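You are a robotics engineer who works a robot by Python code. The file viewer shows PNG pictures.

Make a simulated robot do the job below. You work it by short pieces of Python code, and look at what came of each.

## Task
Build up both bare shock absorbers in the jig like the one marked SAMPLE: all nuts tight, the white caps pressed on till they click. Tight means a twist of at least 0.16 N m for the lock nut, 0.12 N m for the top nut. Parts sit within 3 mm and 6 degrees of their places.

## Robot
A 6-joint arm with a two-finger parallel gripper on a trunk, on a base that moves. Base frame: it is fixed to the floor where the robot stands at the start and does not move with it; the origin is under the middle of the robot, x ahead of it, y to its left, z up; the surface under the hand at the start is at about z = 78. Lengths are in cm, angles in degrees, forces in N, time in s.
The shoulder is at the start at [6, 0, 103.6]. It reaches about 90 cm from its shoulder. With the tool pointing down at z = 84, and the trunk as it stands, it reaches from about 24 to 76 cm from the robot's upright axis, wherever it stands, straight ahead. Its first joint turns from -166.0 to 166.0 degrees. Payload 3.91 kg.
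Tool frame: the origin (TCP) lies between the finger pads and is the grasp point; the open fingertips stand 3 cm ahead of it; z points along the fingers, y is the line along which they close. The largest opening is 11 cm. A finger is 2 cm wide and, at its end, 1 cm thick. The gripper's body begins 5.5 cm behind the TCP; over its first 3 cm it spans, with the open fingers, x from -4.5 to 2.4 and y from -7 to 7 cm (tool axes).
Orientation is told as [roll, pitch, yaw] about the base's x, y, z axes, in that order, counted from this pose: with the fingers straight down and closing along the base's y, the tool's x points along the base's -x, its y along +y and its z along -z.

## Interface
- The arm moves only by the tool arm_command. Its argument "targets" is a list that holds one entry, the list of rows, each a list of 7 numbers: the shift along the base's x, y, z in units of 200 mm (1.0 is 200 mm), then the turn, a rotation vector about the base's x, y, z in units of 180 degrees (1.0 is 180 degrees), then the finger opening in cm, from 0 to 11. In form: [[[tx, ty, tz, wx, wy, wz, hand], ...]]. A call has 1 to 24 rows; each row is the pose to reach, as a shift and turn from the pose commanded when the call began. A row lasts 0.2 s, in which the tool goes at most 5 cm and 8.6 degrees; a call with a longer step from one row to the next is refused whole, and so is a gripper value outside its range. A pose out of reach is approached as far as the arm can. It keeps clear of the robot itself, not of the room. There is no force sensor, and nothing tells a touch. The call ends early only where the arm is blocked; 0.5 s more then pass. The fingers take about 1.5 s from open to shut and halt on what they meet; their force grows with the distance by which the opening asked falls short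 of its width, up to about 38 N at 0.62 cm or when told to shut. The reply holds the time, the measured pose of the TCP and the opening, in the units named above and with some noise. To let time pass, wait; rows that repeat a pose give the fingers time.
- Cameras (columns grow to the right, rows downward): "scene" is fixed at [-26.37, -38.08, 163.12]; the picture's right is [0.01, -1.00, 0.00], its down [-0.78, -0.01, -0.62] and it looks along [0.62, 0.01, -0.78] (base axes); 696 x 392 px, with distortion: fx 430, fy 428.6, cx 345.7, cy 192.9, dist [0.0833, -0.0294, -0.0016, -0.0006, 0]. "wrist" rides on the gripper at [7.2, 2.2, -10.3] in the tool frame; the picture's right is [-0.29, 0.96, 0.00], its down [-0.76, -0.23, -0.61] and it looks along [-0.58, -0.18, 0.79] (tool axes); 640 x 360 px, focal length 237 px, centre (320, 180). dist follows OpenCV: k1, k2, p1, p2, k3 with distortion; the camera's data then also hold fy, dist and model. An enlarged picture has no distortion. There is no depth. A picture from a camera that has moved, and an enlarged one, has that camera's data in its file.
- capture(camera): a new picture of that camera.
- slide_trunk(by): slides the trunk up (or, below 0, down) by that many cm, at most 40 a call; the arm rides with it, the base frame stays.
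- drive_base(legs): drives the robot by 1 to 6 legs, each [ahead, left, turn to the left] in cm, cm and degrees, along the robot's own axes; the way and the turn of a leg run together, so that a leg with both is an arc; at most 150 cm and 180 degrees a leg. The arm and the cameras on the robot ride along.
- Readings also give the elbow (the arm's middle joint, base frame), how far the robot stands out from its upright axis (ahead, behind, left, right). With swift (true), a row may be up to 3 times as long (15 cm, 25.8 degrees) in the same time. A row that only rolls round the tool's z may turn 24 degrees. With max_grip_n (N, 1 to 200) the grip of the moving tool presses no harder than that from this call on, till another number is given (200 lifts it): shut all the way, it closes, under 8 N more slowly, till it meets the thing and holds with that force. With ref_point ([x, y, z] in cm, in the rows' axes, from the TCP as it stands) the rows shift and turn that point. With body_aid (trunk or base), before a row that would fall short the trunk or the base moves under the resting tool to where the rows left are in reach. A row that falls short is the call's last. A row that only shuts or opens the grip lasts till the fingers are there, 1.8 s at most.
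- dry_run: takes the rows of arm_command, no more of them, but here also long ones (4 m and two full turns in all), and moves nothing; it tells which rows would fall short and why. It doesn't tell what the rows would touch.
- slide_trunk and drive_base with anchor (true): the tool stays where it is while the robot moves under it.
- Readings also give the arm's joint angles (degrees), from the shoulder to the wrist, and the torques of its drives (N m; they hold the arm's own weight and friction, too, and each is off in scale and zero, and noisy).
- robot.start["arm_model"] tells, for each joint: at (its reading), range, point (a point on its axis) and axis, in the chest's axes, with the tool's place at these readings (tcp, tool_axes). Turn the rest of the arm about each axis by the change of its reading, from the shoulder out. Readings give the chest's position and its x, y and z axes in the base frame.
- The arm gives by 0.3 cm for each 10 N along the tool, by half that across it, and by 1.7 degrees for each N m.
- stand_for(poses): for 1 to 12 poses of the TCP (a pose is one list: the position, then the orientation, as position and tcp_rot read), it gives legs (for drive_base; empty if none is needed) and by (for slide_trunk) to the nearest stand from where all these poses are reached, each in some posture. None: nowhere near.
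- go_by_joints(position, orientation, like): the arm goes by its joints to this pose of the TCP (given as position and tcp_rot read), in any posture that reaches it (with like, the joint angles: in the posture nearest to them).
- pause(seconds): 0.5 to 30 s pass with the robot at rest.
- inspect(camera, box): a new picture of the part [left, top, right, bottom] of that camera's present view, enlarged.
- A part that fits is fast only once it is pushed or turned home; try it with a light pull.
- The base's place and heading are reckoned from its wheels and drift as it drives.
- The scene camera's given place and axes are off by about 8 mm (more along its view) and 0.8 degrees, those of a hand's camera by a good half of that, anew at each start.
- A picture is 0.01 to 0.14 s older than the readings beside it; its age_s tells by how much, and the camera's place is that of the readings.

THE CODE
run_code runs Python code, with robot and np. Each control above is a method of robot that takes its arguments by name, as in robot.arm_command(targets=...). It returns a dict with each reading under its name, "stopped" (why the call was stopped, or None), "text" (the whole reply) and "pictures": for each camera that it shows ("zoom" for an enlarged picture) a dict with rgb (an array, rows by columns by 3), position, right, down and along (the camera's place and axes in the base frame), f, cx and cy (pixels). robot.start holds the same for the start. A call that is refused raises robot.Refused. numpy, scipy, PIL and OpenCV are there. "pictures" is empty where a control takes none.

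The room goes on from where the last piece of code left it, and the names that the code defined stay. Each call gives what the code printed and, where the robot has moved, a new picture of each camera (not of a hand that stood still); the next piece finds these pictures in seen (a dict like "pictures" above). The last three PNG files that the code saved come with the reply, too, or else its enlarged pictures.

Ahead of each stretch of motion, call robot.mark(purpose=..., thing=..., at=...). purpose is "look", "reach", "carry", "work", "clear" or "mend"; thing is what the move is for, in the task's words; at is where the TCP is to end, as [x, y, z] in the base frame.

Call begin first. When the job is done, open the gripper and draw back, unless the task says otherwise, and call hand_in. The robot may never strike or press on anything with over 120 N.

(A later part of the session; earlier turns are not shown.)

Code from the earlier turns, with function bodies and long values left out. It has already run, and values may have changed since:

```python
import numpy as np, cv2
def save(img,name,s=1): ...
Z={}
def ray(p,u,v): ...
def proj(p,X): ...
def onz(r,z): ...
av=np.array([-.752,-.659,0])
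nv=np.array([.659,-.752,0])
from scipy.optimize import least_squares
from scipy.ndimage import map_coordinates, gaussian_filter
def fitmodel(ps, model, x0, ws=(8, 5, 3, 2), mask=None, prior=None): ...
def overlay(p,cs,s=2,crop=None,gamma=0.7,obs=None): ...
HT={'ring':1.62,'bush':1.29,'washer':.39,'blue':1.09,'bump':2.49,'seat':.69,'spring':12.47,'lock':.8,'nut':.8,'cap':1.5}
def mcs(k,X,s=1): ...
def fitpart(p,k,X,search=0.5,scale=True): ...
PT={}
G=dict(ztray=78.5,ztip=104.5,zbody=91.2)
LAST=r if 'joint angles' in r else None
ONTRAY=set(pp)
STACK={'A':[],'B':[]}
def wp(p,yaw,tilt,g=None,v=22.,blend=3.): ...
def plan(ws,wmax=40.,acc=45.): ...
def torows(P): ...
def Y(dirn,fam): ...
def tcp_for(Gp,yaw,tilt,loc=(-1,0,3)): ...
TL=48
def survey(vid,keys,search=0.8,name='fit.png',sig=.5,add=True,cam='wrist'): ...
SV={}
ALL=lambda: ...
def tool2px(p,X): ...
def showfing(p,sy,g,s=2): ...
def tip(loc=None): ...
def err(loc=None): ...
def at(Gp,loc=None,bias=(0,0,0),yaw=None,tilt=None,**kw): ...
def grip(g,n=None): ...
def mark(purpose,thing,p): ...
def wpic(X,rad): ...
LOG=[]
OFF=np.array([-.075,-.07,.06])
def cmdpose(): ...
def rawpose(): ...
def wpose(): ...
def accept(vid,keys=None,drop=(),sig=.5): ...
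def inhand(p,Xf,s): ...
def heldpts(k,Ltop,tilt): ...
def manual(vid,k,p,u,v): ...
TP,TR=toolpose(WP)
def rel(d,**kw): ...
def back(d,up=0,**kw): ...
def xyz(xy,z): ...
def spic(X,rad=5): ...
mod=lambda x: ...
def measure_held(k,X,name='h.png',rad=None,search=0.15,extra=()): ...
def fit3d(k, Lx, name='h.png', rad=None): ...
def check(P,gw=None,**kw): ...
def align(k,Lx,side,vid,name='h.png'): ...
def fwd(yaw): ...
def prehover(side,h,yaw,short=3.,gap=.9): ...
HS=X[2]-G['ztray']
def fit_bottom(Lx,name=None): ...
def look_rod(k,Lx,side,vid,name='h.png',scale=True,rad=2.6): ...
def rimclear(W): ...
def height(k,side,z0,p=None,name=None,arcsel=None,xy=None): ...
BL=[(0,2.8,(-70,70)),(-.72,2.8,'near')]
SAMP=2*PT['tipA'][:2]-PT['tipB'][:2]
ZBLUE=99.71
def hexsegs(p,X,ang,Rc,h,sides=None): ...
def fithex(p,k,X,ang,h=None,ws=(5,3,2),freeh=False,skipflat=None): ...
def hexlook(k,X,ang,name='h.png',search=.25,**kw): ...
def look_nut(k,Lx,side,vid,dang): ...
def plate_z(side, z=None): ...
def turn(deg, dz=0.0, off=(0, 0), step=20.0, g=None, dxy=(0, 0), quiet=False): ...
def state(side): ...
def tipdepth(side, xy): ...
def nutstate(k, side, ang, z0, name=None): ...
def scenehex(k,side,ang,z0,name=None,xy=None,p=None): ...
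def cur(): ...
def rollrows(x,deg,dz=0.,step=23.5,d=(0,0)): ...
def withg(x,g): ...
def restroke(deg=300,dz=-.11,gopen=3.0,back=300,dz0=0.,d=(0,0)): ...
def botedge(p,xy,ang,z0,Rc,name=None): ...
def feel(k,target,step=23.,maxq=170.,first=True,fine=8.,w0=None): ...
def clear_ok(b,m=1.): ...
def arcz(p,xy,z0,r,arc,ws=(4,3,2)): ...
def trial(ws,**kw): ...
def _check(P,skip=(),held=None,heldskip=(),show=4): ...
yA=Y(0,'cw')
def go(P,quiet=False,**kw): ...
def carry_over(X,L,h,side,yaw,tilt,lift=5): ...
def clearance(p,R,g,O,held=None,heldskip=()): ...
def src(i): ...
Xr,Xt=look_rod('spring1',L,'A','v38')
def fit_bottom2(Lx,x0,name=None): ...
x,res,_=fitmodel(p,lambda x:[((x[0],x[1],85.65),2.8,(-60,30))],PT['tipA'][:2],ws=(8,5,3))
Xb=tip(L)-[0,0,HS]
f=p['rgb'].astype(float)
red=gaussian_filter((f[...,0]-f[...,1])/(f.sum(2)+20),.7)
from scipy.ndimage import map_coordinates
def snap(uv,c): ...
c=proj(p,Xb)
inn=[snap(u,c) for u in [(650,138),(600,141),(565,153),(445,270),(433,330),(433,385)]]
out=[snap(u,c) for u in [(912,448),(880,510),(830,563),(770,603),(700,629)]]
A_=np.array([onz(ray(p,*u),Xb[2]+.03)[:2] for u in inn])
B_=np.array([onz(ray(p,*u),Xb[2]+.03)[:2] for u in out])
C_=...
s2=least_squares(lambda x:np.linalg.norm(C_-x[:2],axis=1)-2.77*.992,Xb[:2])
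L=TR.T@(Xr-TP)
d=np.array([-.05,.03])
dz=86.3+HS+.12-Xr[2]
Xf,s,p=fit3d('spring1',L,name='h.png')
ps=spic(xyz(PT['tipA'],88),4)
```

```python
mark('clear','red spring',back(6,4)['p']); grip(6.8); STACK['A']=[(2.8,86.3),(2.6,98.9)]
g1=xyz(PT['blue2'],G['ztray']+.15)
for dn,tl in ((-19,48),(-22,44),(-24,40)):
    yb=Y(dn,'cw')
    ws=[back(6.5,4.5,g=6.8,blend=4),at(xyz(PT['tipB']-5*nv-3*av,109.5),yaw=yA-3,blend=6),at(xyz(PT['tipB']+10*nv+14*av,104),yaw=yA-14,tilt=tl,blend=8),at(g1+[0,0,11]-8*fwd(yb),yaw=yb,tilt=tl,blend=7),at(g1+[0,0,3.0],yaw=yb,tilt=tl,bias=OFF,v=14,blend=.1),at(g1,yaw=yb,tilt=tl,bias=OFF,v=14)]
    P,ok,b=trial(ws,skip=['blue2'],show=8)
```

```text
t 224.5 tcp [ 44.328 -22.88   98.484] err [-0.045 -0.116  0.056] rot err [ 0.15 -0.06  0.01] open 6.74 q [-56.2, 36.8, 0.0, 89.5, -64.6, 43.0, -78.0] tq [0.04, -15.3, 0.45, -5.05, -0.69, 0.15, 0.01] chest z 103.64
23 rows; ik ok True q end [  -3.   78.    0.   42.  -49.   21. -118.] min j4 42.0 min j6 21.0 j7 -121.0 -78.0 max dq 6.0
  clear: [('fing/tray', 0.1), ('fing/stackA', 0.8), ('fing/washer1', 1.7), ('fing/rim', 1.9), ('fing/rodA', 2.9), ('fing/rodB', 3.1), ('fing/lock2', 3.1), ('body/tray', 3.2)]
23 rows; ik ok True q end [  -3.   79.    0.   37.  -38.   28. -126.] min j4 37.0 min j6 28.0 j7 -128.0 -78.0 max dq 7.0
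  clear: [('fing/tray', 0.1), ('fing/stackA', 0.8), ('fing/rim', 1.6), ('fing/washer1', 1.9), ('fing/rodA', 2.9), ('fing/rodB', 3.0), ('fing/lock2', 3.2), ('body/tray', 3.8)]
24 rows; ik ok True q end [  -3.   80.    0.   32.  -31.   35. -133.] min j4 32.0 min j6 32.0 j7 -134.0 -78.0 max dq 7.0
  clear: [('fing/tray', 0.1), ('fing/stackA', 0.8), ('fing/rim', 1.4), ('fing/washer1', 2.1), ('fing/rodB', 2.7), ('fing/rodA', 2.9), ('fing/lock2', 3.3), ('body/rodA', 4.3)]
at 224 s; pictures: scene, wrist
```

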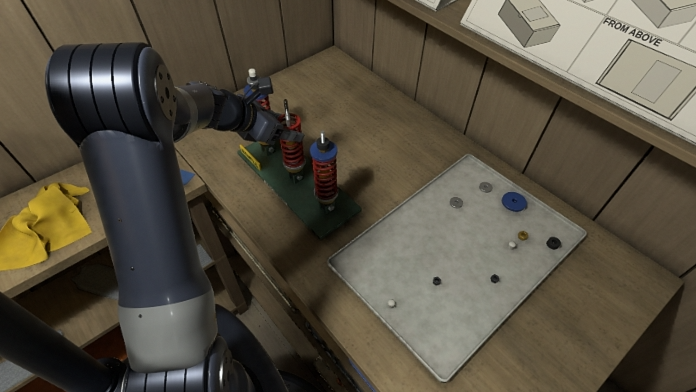

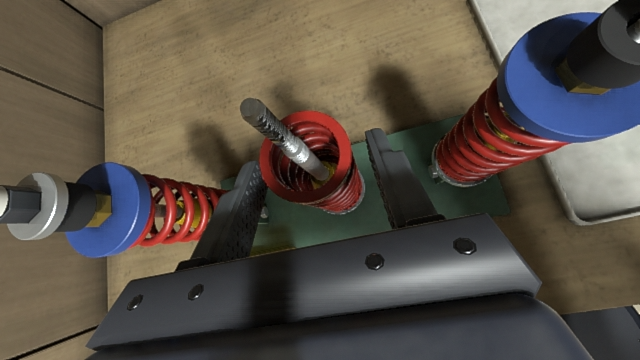

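```python
p=wpic(xyz(PT['tipA'],98.8),3.2); Xs_,s,res=fitpart(p,'spring',xyz(PT['tipA'],98.82),search=.35); print('spring top',Xs_,s,res)
survey('v39',['tipA'],search=.35,name=None); print(SV['v39'][1]['tipA'][1:])
save(overlay(p,mcs('spring',Xs_,s),2),'h0.png')
yb=Y(-20,'cw'); tl=TL
ws=[back(6.5,4.5,g=6.8,blend=4),at(xyz(PT['tipB']-5*nv-3*av,109.5),yaw=yA-3,blend=6),at(xyz(PT['tipB']+10*nv+14*av,104),yaw=yA-14,tilt=tl,blend=8),at(g1+[0,0,11]-8*fwd(yb),yaw=yb,tilt=tl,blend=7),at(g1+[0,0,3.0],yaw=yb,tilt=tl,bias=OFF,v=14)]
P,ok,b=trial(ws,show=5)
if ok and clear_ok(b,.6):
    mark('reach','blue plate',tcp_for(g1,yb,TL)); go(P)
    survey('v40',['blue2','washer1','bush2'],search=.35)
    ps=spic(xyz(PT['tipA'],97),5); save(overlay(ps,mcs('spring',xyz(PT['tipA'],98.85)),2),'h2.png')
```

```text
spring top [ 45.555 -24.224  98.82 ] 0.9988353411465365 0.26044023673354016
  tipA [ 0.14  -0.147  0.   ] 0.992 0.28
(array([ 45.535, -24.169, 104.643]), np.float64(0.9920392713591827), 0.2789342919140826)
22 rows; ik ok True q end [  -3.   75.    0.   43.  -46.   24. -120.] min j4 43.0 min j6 23.0 j7 -120.0 -78.0 max dq 6.0
  clear: [('fing/stackA', 0.8), ('fing/blue2', 2.1), ('fing/rodA', 2.9), ('fing/rodB', 3.0), ('fing/tray', 3.1)]
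t 229.4 tcp [ 38.605 -76.31   84.406] err [-0.132 -0.092  0.008] rot err [ 0.15  0.16 -0.  ] open 6.74 q [-3.1, 74.2, 0.0, 43.1, -45.6, 24.0, -121.2] tq [-0.61, -24.66, 0.37, -6.17, -0.41, -0.49, 0.03] chest z 103.56
  blue2 [-0.017 -0.049  0.   ] 0.995 0.26
  washer1 [ 0.017 -0.124  0.   ] 0.995 0.22
  bush2 [ 0.077 -0.02   0.   ] 0.991 0.2
at 229 s; pictures: scene, wrist, h0.png, fit.png, h2.png
```

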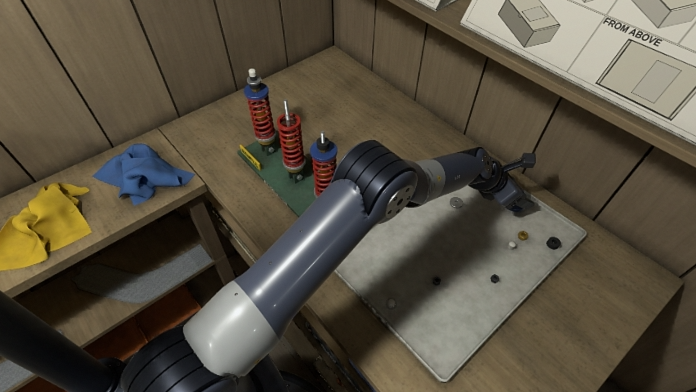

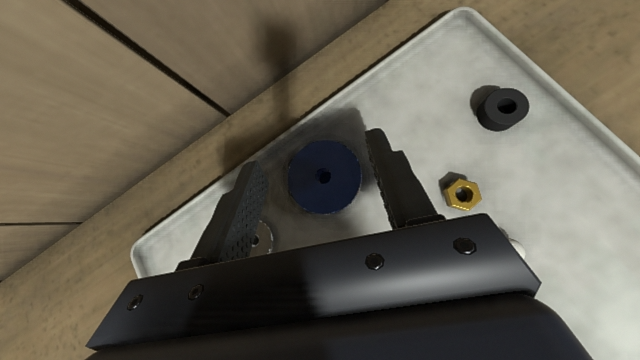

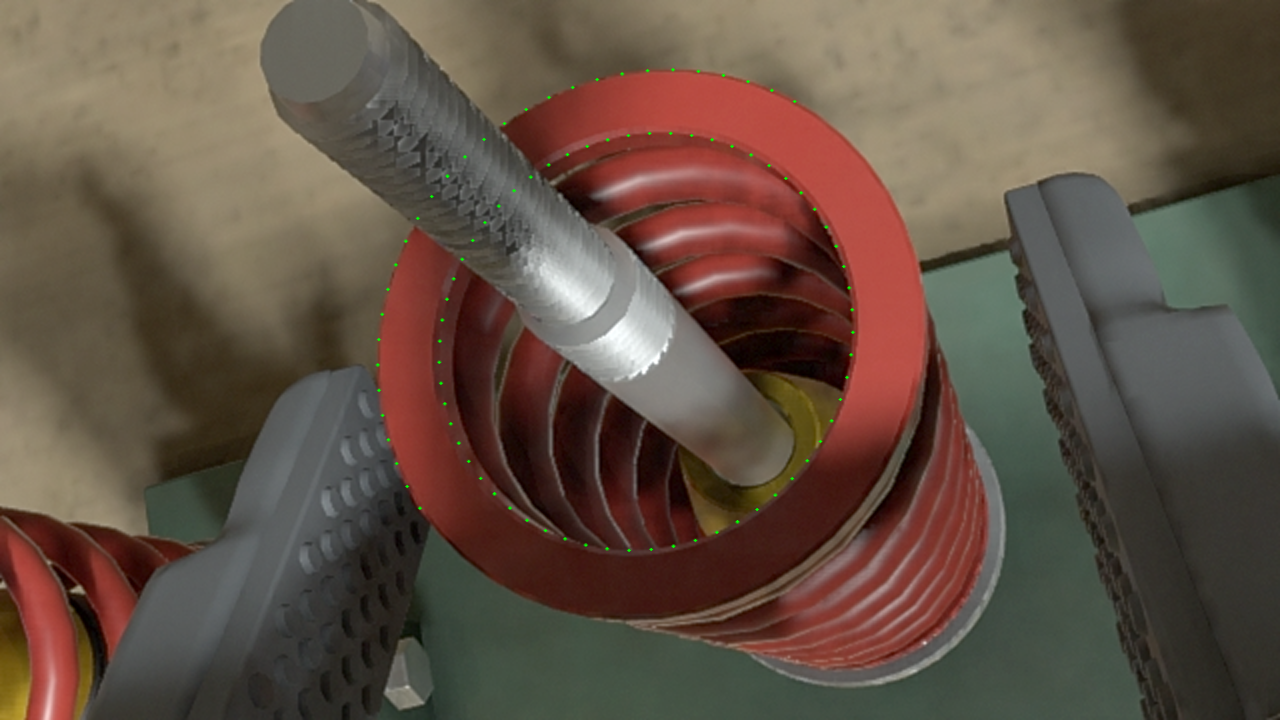

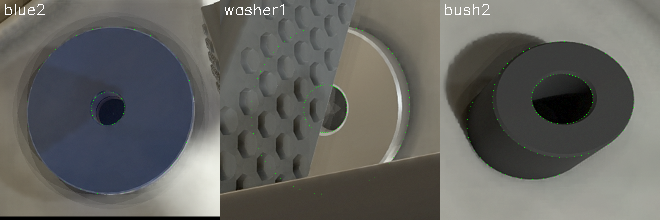

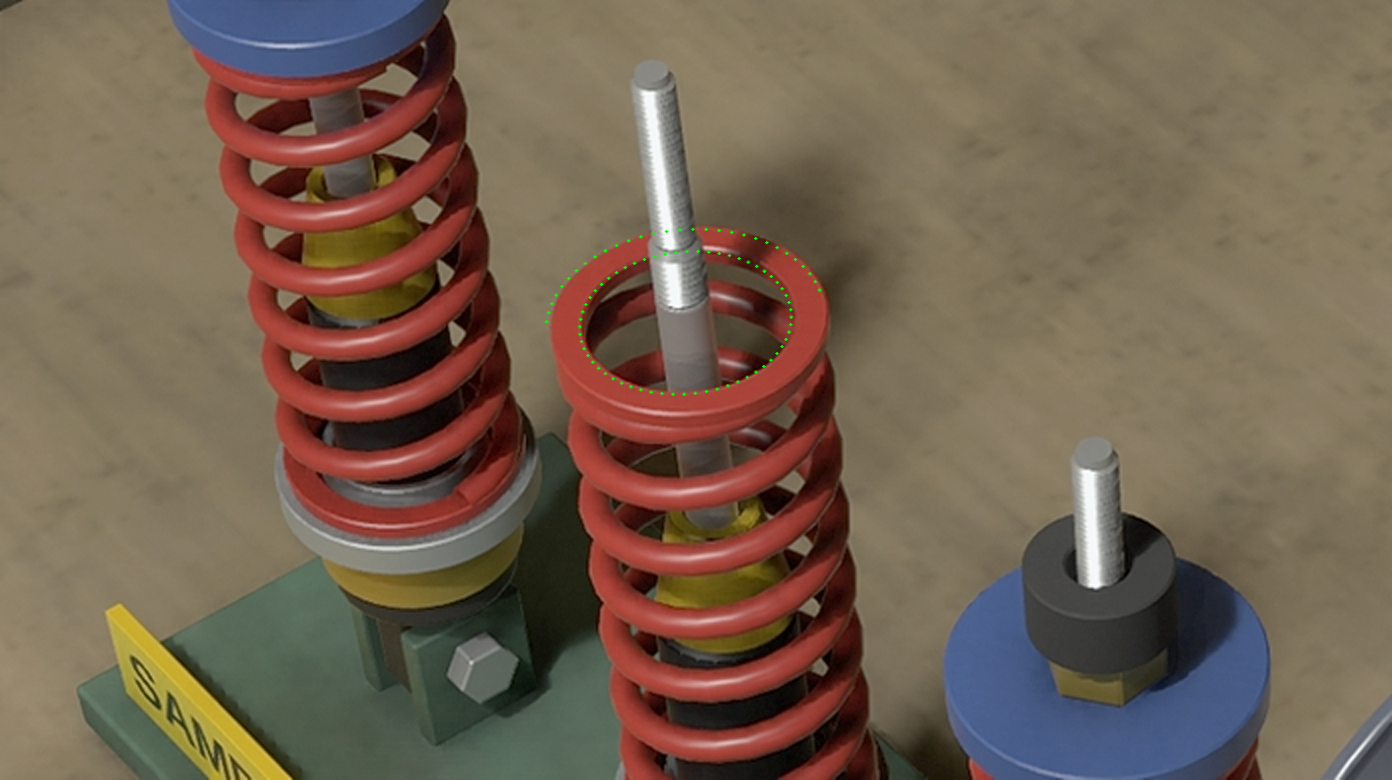

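```python
TIPA_T=np.array([45.535,-24.168])
Z['lock2w']=wpic(PT['lock2'],1.6)
Xp=SV['v40'][1]['blue2'][1]; g1=xyz(Xp,G['ztray']+.15)
go(plan([at(g1,bias=(err()+OFF)/2,v=6)]),quiet=True); print('corner',tip()-g1,LAST['joint torques'])
grip(0,15)
L,X,s,p=measure_held('blue2',Xp,search=.4,name='h0.png'); print('part-corner',X-tip(),'fwd',(X-tip())@fwd(yb))
ph=xyz(TIPA_T,G['ztip']+1.09+.9)-4.5*fwd(yA)
ws=[at(X+[0,0,3],L,v=7,blend=.4),at(X+[0,0,12]-5*fwd(yb),L,v=16,blend=5),at(xyz(PT['tipB']+10*nv+14*av,107),L,yaw=yA-14,v=22,blend=8),at(ph+[0,0,2.4]+10*av,L,yaw=yA-3,v=22,blend=5),at(ph,L,yaw=yA,bias=OFF,v=14)]
P=plan(ws,acc=35); ok,b=check(P,gw=5.5,skip=['blue2'],held=heldpts('blue2',L,TL),show=7)
if ok and clear_ok(b,.7) and abs(LAST['opening']-5.45)<.2 and abs(L[1])<.1 and np.hypot(*(X-tip())[:2])<.25:
    mark('carry','blue plate',at(xyz(TIPA_T,ZBLUE),L,yaw=yA)['p']); go(P); ONTRAY.discard('blue2')
    Xr,Xt=look_rod('blue2',L,'A','v41',rad=3.5)
    ps=spic(xyz(PT['tipA'],105),5); save(overlay(ps,mcs('blue',Xr-[*(TIPA_T-PT['tipA'][:2]),0]),2),'h2.png')
```

```text
corner [0.031 0.044 0.027] [-0.7, -24.77, 0.36, -6.13, -0.42, -0.4, 0.01]
t 232.4 tcp [ 38.654 -76.232  81.44 ] err [-0.098  0.028  0.015] rot err [-0.01  0.05  0.09] open 5.37 q [-3.3, 77.2, 0.0, 42.5, -50.8, 22.3, -115.6] tq [-0.63, -24.54, 0.37, -6.0, -0.41, -0.41, 0.0] chest z 103.56
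blue2 held: in tool [-0.12  -0.004  2.576] world [ 39.307 -77.945  79.627] scale 0.993 res 0.33
part-corner [ 0.102 -0.254  0.937] fwd 0.27392029472401014
23 rows; ik ok True q end [-61.  25.   0.  88. -54.  54. -91.] min j4 42.0 min j6 22.0 j7 -120.0 -91.0 max dq 7.0
  clear: [('held/tray', 0.6), ('fing/tray', 0.8), ('held/rodA', 1.2), ('fing/rim', 2.4), ('held/rodB', 2.5), ('fing/washer1', 2.5), ('fing/rodB', 2.7)]
at 232 s; pictures: scene, wrist, h0.png
```

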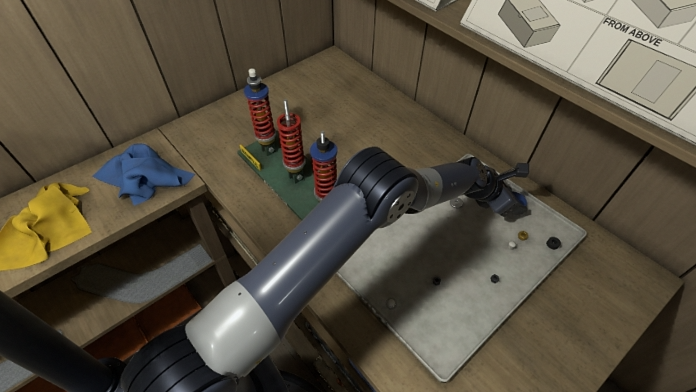

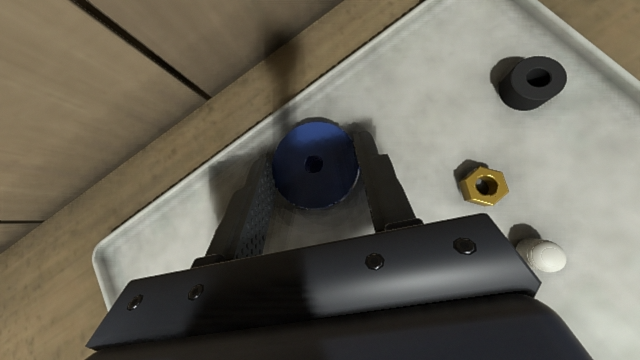

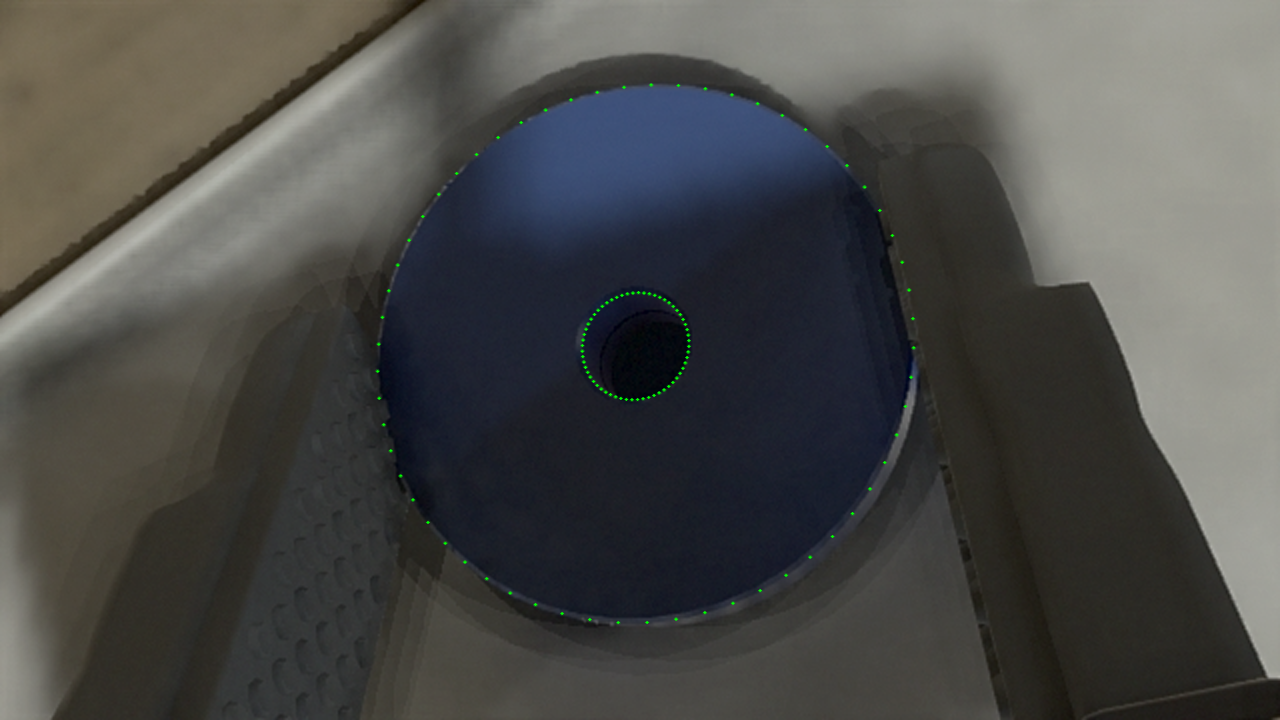

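```python
mark('carry','blue plate',at(xyz(TIPA_T,ZBLUE),L,yaw=yA)['p']); go(P); ONTRAY.discard('blue2')
Xr,Xt=look_rod('blue2',L,'A','v41',rad=3.5)
ps=spic(xyz(PT['tipA'],105),5); save(overlay(ps,mcs('blue',Xr-[*(TIPA_T-PT['tipA'][:2]),0]),2),'h2.png')
```

```text
t 238.1 tcp [ 41.423 -19.432 108.367] err [-0.053 -0.134 -0.019] rot err [-0.03  0.14 -0.06] open 5.36 q [-61.3, 25.0, 0.0, 87.5, -53.5, 54.3, -90.9] tq [-0.34, -14.19, 0.43, -6.34, -0.81, -0.01, -0.04] chest z 103.51
  tipA [ 0.041 -0.009  0.   ] 0.994 0.15
held shift [-0.003  0.005  0.   ] scale 0.993 0.28 tip [ 45.436 -24.031 104.643] tip-held [ 2.822 -3.214 -1.909] by scale [ 2.842 -3.225 -1.95 ]
at 238 s; pictures: scene, wrist, h.png, h2.png
```

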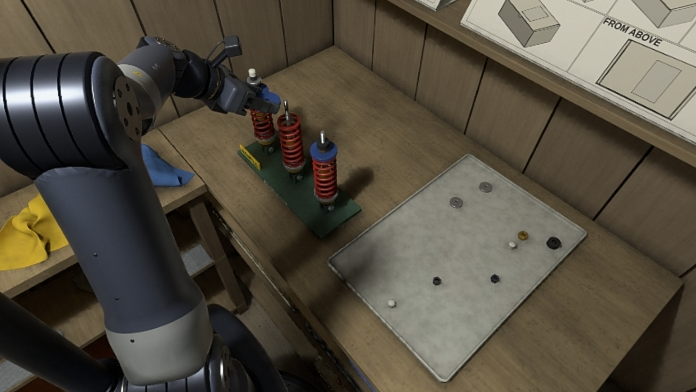

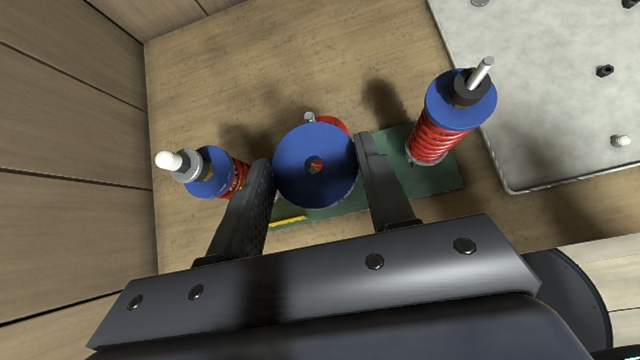

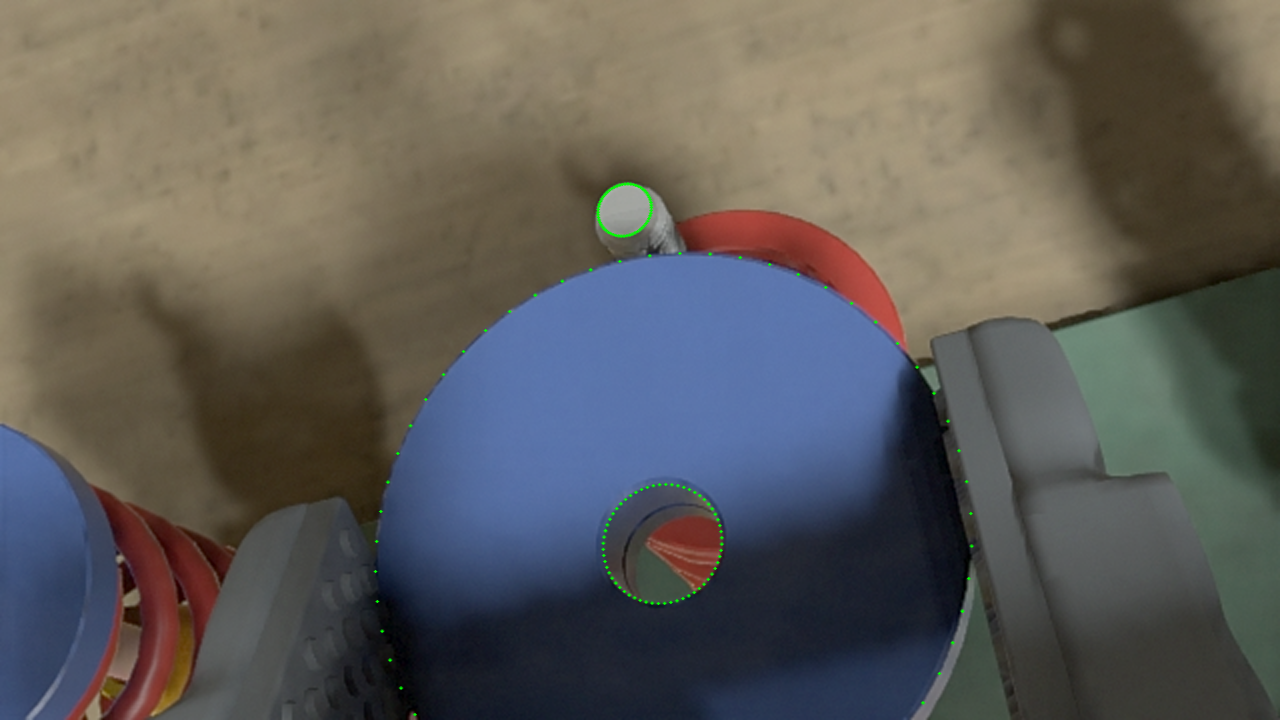

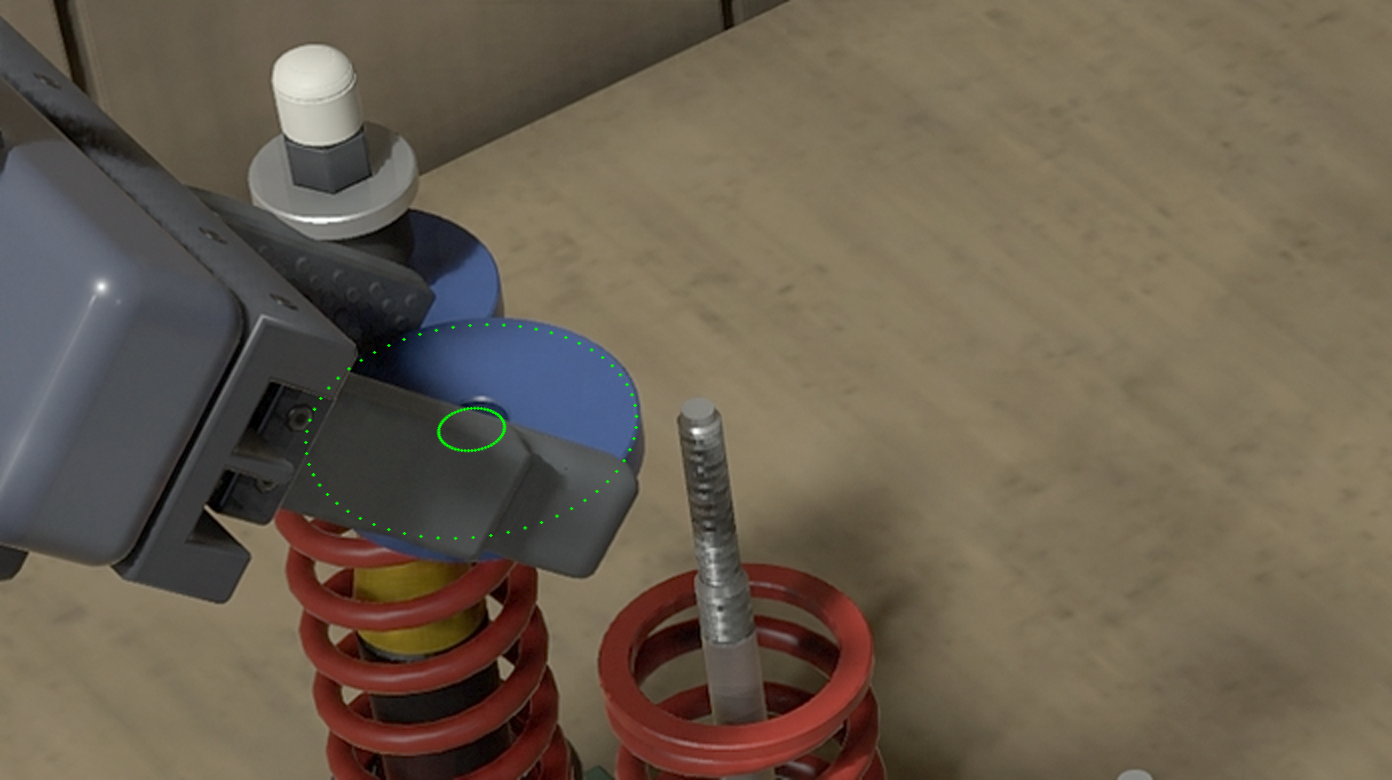

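```python
d=np.array([2.85,-3.25])
go(plan([rel([*d,-.2],v=10,blend=.25),rel([*d,-1.3],v=3,blend=.3),rel([*d,-3.9],v=5)]))
Xr,Xt=look_rod('blue2',L,'A','v42',rad=1.6); print(Xr)
```

```text
t 240.1 tcp [ 44.247 -22.618 104.529] err [-0.079 -0.07   0.043] rot err [ 0.02  0.11 -0.1 ] open 5.36 q [-56.6, 31.1, 0.0, 85.9, -56.5, 48.2, -89.2] tq [-0.98, -14.97, 0.44, -6.68, -0.7, 0.15, 0.02] chest z 103.51
  tipA [ 0.035 -0.097  0.   ] 0.992 0.21
held shift [-0.002  0.011  0.   ] scale 0.992 0.42 tip [ 45.43  -24.119 104.643] tip-held [-0.008 -0.122  1.93 ] by scale [ 0.013 -0.129  1.874]
[ 45.438 -23.997 102.713]
at 240 s; pictures: scene, wrist, h.png
```

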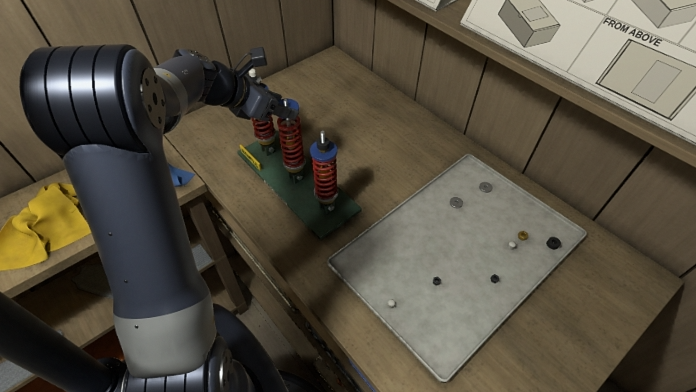

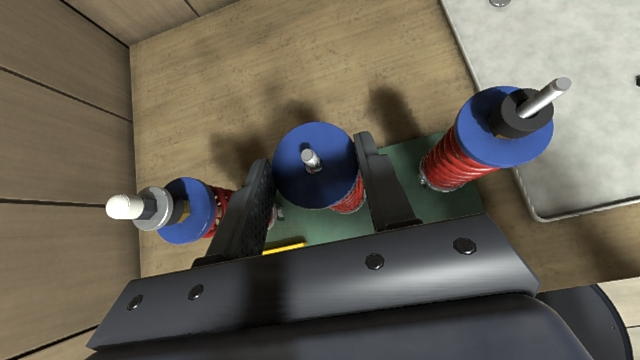

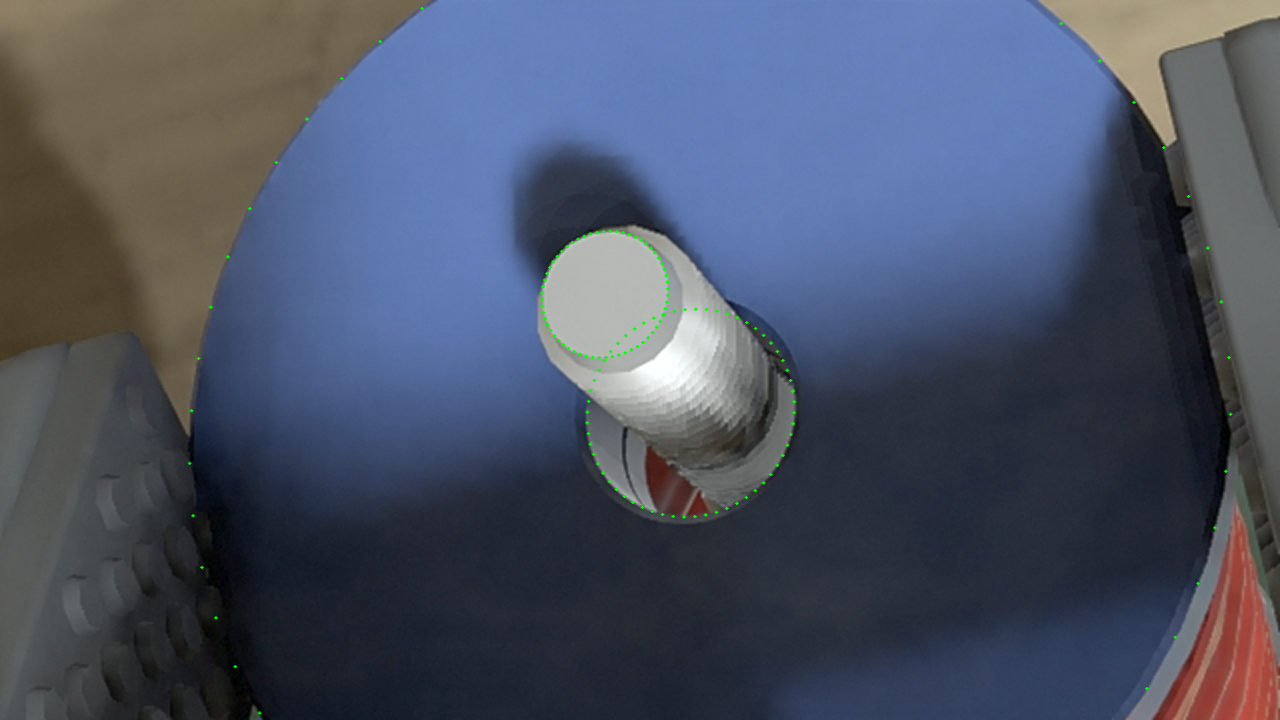

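```python
z0=Xr[2]; L=TR.T@(Xr-TP)
go(plan([rel([.01,-.125,-.35],v=2,blend=.1),rel([.01,-.125,-1.1],v=2)]))
Xr,Xt=look_rod('blue2',L,'A','v43',rad=1.6); e=LOG[-1][4][2]-OFF[2]; print('z lag',e)
if e<.2 and np.hypot(*(Xt-Xr)[:2])<.09:
    dz=ZBLUE-.03-(z0-1.1)
    go(plan([rel([0,0,dz+.7],v=5,blend=.2),rel([0,0,dz],v=2.5)]))
    Xr,Xt=look_rod('blue2',L,'A','v44',rad=3); print(Xr)
    ps=spic(xyz(PT['tipA'],100),4); save(overlay(ps,mcs('blue',xyz(PT['tipA'],99.75)),2),'h2.png')
```

```text
t 241.2 tcp [ 44.237 -22.707 103.357] err [-0.1   -0.034 -0.029] rot err [-0.03  0.13 -0.1 ] open 5.36 q [-56.4, 32.1, 0.0, 86.6, -57.8, 47.1, -87.4] tq [-0.33, -15.84, 0.43, -6.13, -0.83, 0.05, 0.0] chest z 103.51
  tipA [-0.021  0.002  0.   ] 0.988 0.2
held shift [-0.001 -0.004  0.   ] scale 0.993 0.39 tip [ 45.374 -24.02  104.643] tip-held [-0.053  0.072  3.101] by scale [-0.012  0.061  3.003]
z lag -0.16217124042253545
t 242.3 tcp [ 44.263 -22.718 101.504] err [-0.073 -0.045  0.051] rot err [-0.02  0.1  -0.11] open 5.36 q [-56.4, 33.8, 0.0, 87.9, -60.2, 45.7, -83.9] tq [-0.52, -15.77, 0.34, -5.9, -0.75, 0.1, -0.01] chest z 103.51
  tipA [ 0.09 -0.05  0.  ] 0.99 0.22
held shift [-0.    -0.009  0.   ] scale 0.993 0.37 tip [ 45.485 -24.071 104.643] tip-held [0.031 0.036 4.954] by scale [0.063 0.027 4.891]
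[ 45.454 -24.107  99.689]
at 242 s; pictures: scene, wrist, h.png, h2.png
```

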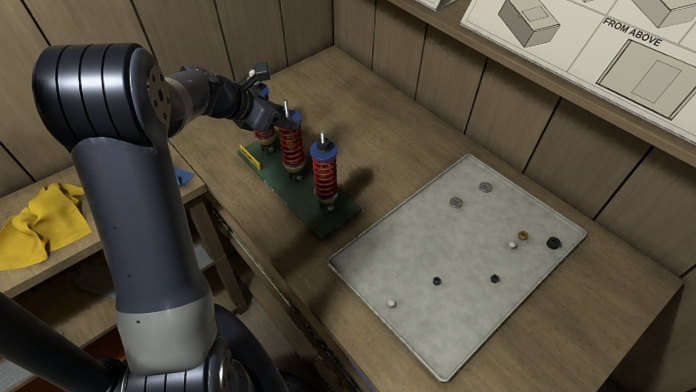

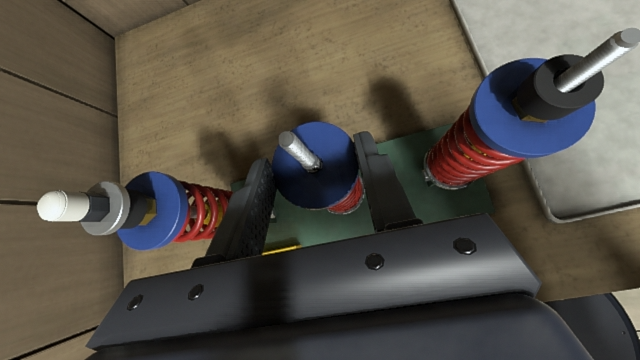

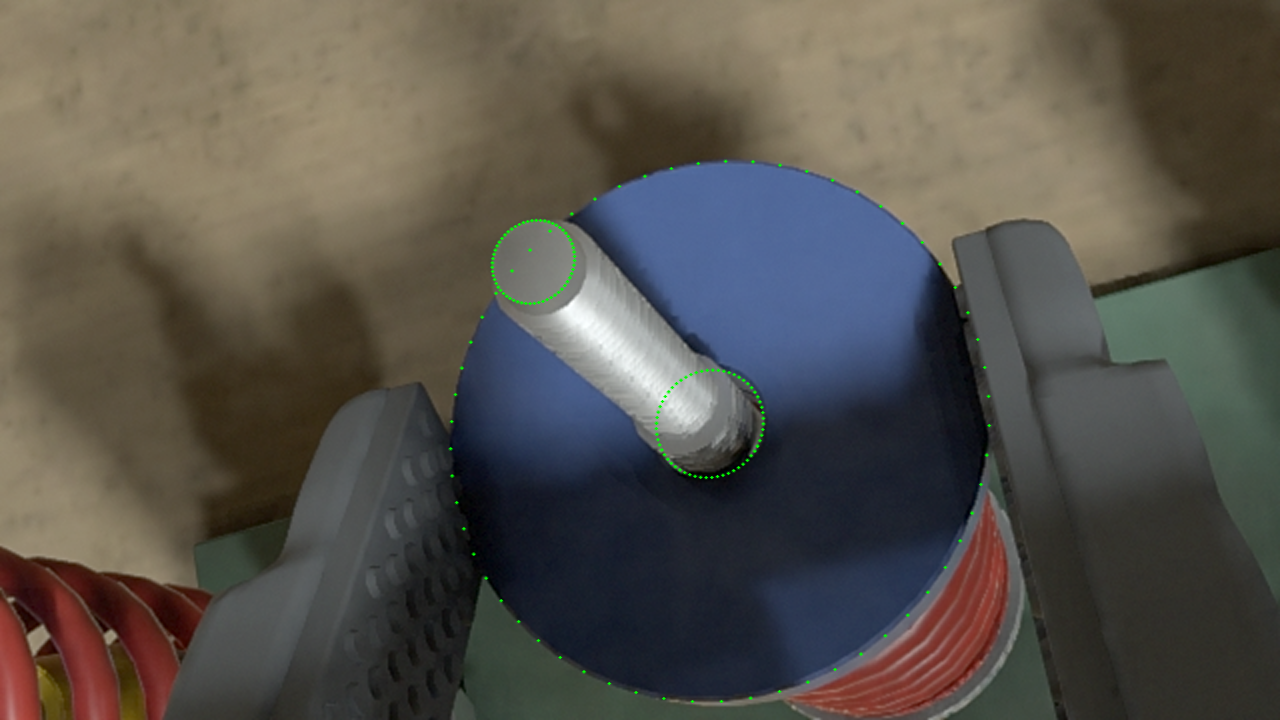

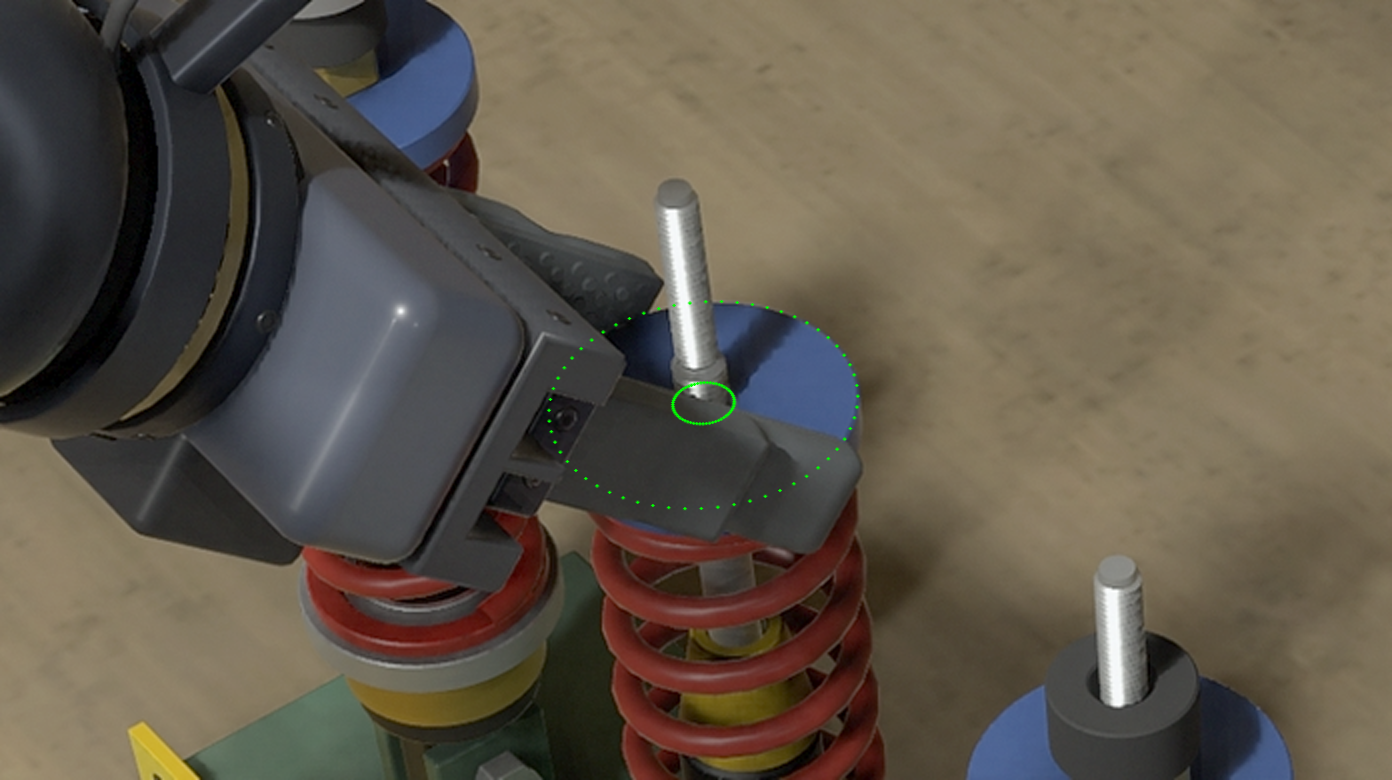

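```python
mark('clear','blue plate',back(6,4)['p']); grip(6.8); STACK['A']=[(2.8,99.72)]
PT['lock2'][2]=G['ztray']+HT['lock']
p=Z['lock2w']; Xf,s,res=fitpart(p,'lock2',PT['lock2'],search=.3,scale=False); Xl,ang,s,im=fithex(p,'lock2',Xf,-8,freeh=True); save(im,'h.png')
PT['lock2'][:2]=Xl[:2]
yl=ang+120
for tl in (16,20,24):
    g1=xyz(Xl,G['ztray']+.12)-.45*fwd(yl)
    ws=[back(6.5,4.5,g=6.8,blend=4),at(xyz(PT['tipB']-5*nv-3*av,109.5),yaw=yA-3,tilt=44,g=5,blend=6),at(xyz(PT['tipB']+10*nv+16*av,103),yaw=yA-12,tilt=32,g=3.6,blend=8),at(g1+[0,0,10]-8*fwd(yl),yaw=yl,tilt=tl,blend=7),at(g1+[0,0,3.0],yaw=yl,tilt=tl,bias=OFF,v=14,blend=.1),at(g1,yaw=yl,tilt=tl,bias=OFF,v=14)]
    P,ok,b=trial(ws,skip=['lock2'],show=6)
```

```text
t 243.0 tcp [ 44.268 -22.732 101.486] err [-0.069 -0.058  0.033] rot err [-0.04  0.13 -0.11] open 6.87 q [-56.4, 33.9, 0.0, 87.8, -60.2, 45.7, -84.0] tq [-0.74, -15.26, 0.41, -5.58, -0.74, 0.12, 0.02] chest z 103.51
lock2 hex [ 29.683 -77.784 -10.006   0.998   0.992] res 0.27
23 rows; ik ok True q end [   6.   80.    0.   24.   -4.   60. -164.] min j4 24.0 min j6 42.0 j7 -164.0 -84.0 max dq 8.0
  clear: [('fing/tray', 0.1), ('fing/stackA', 0.6), ('fing/cap2', 1.8), ('fing/bush2', 2.5), ('fing/rodA', 2.8), ('fing/rodB', 2.8)]
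23 rows; ik ok True q end [   6.   77.    0.   32.   -6.   52. -162.] min j4 32.0 min j6 41.0 j7 -163.0 -84.0 max dq 7.0
  clear: [('fing/tray', 0.1), ('fing/stackA', 0.6), ('fing/cap2', 1.6), ('fing/bush2', 2.6), ('fing/rodA', 2.8), ('fing/rodB', 2.9)]
23 rows; ik ok True q end [   6.   74.    0.   38.   -9.   44. -160.] min j4 38.0 min j6 39.0 j7 -161.0 -84.0 max dq 7.0
  clear: [('fing/tray', 0.1), ('fing/stackA', 0.6), ('fing/cap2', 1.5), ('fing/bush2', 2.6), ('fing/rodA', 2.8), ('fing/rodB', 2.9)]
at 243 s; pictures: scene, wrist, h.png
```

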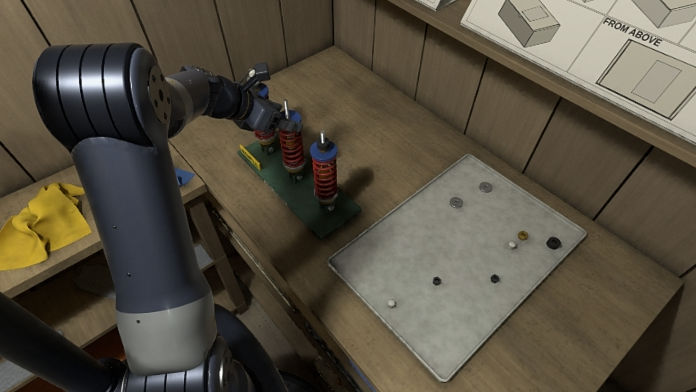

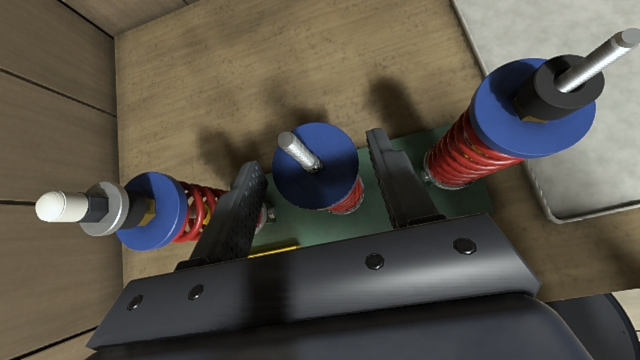

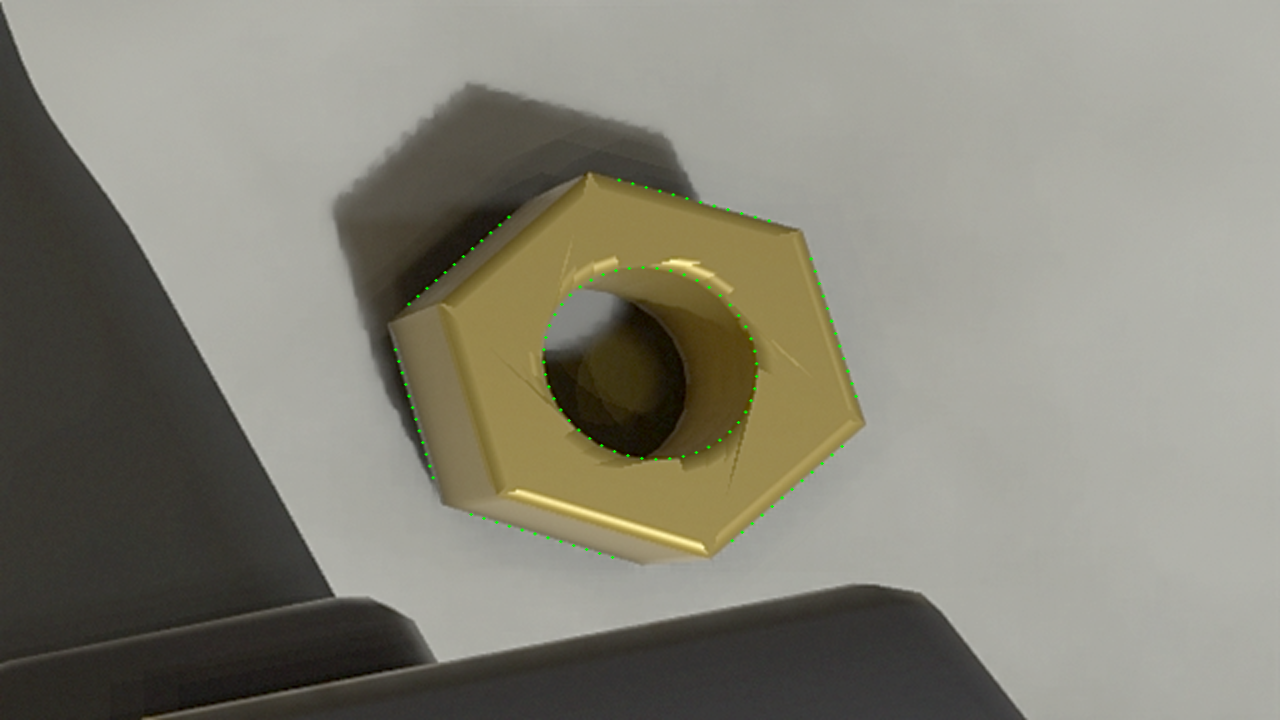

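```python
tl=18; g1=xyz(Xl,G['ztray']+.12)-.45*fwd(yl)
ws=[back(6.5,4.5,g=6.8,blend=4),at(xyz(PT['tipB']-5*nv-3*av,109.5),yaw=yA-3,tilt=44,g=5,blend=6),at(xyz(PT['tipB']+10*nv+16*av,103),yaw=yA-12,tilt=32,g=3.4,blend=8),at(g1+[0,0,10]-8*fwd(yl),yaw=yl,tilt=tl,blend=7),at(g1+[0,0,2.6],yaw=yl,tilt=tl,bias=OFF,v=14)]
P,ok,b=trial(ws,show=5)
if ok and clear_ok(b,.5):
    mark('reach','gold lock nut',tcp_for(g1,yl,tl)); go(P)
    Xq,ang,s,p=hexlook('lock2',Xl,-10,search=.35); print(Xq-Xl)
    height('blue','A',99.7,arcsel=BL,name='h2.png'); height('blue','B',99.7,arcsel=BL);  height('blue','S',99.7,arcsel=BL,xy=SAMP)
```

```text
22 rows; ik ok True q end [   6.   76.    0.   29.   -5.   58. -164.] min j4 29.0 min j6 42.0 j7 -164.0 -84.0 max dq 7.0
  clear: [('fing/stackA', 0.6), ('fing/lock2', 1.8), ('fing/cap2', 2.4), ('fing/tray', 2.7), ('fing/rodA', 2.8)]
t 248.4 tcp [ 29.605 -77.384  84.35 ] err [-0.007 -0.071 -0.029] rot err [-0.09  0.04  0.06] open 3.51 q [6.2, 75.6, 0.0, 29.3, -5.3, 57.6, -163.4] tq [-0.73, -25.0, 0.35, -6.43, -0.16, -0.38, 0.02] chest z 103.54
lock2 hex [ 29.628 -77.828  -9.721   0.99    0.97 ] res 0.27
  in tool [-1.093  0.126  4.717]
[-0.055 -0.044  0.   ]
blue A z [99.62  0.04] 0.21
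blue B z [99.72  0.03] 0.16
blue S z [99.67 -0.02] 0.18
at 248 s; pictures: scene, wrist, h.png, h2.png
```

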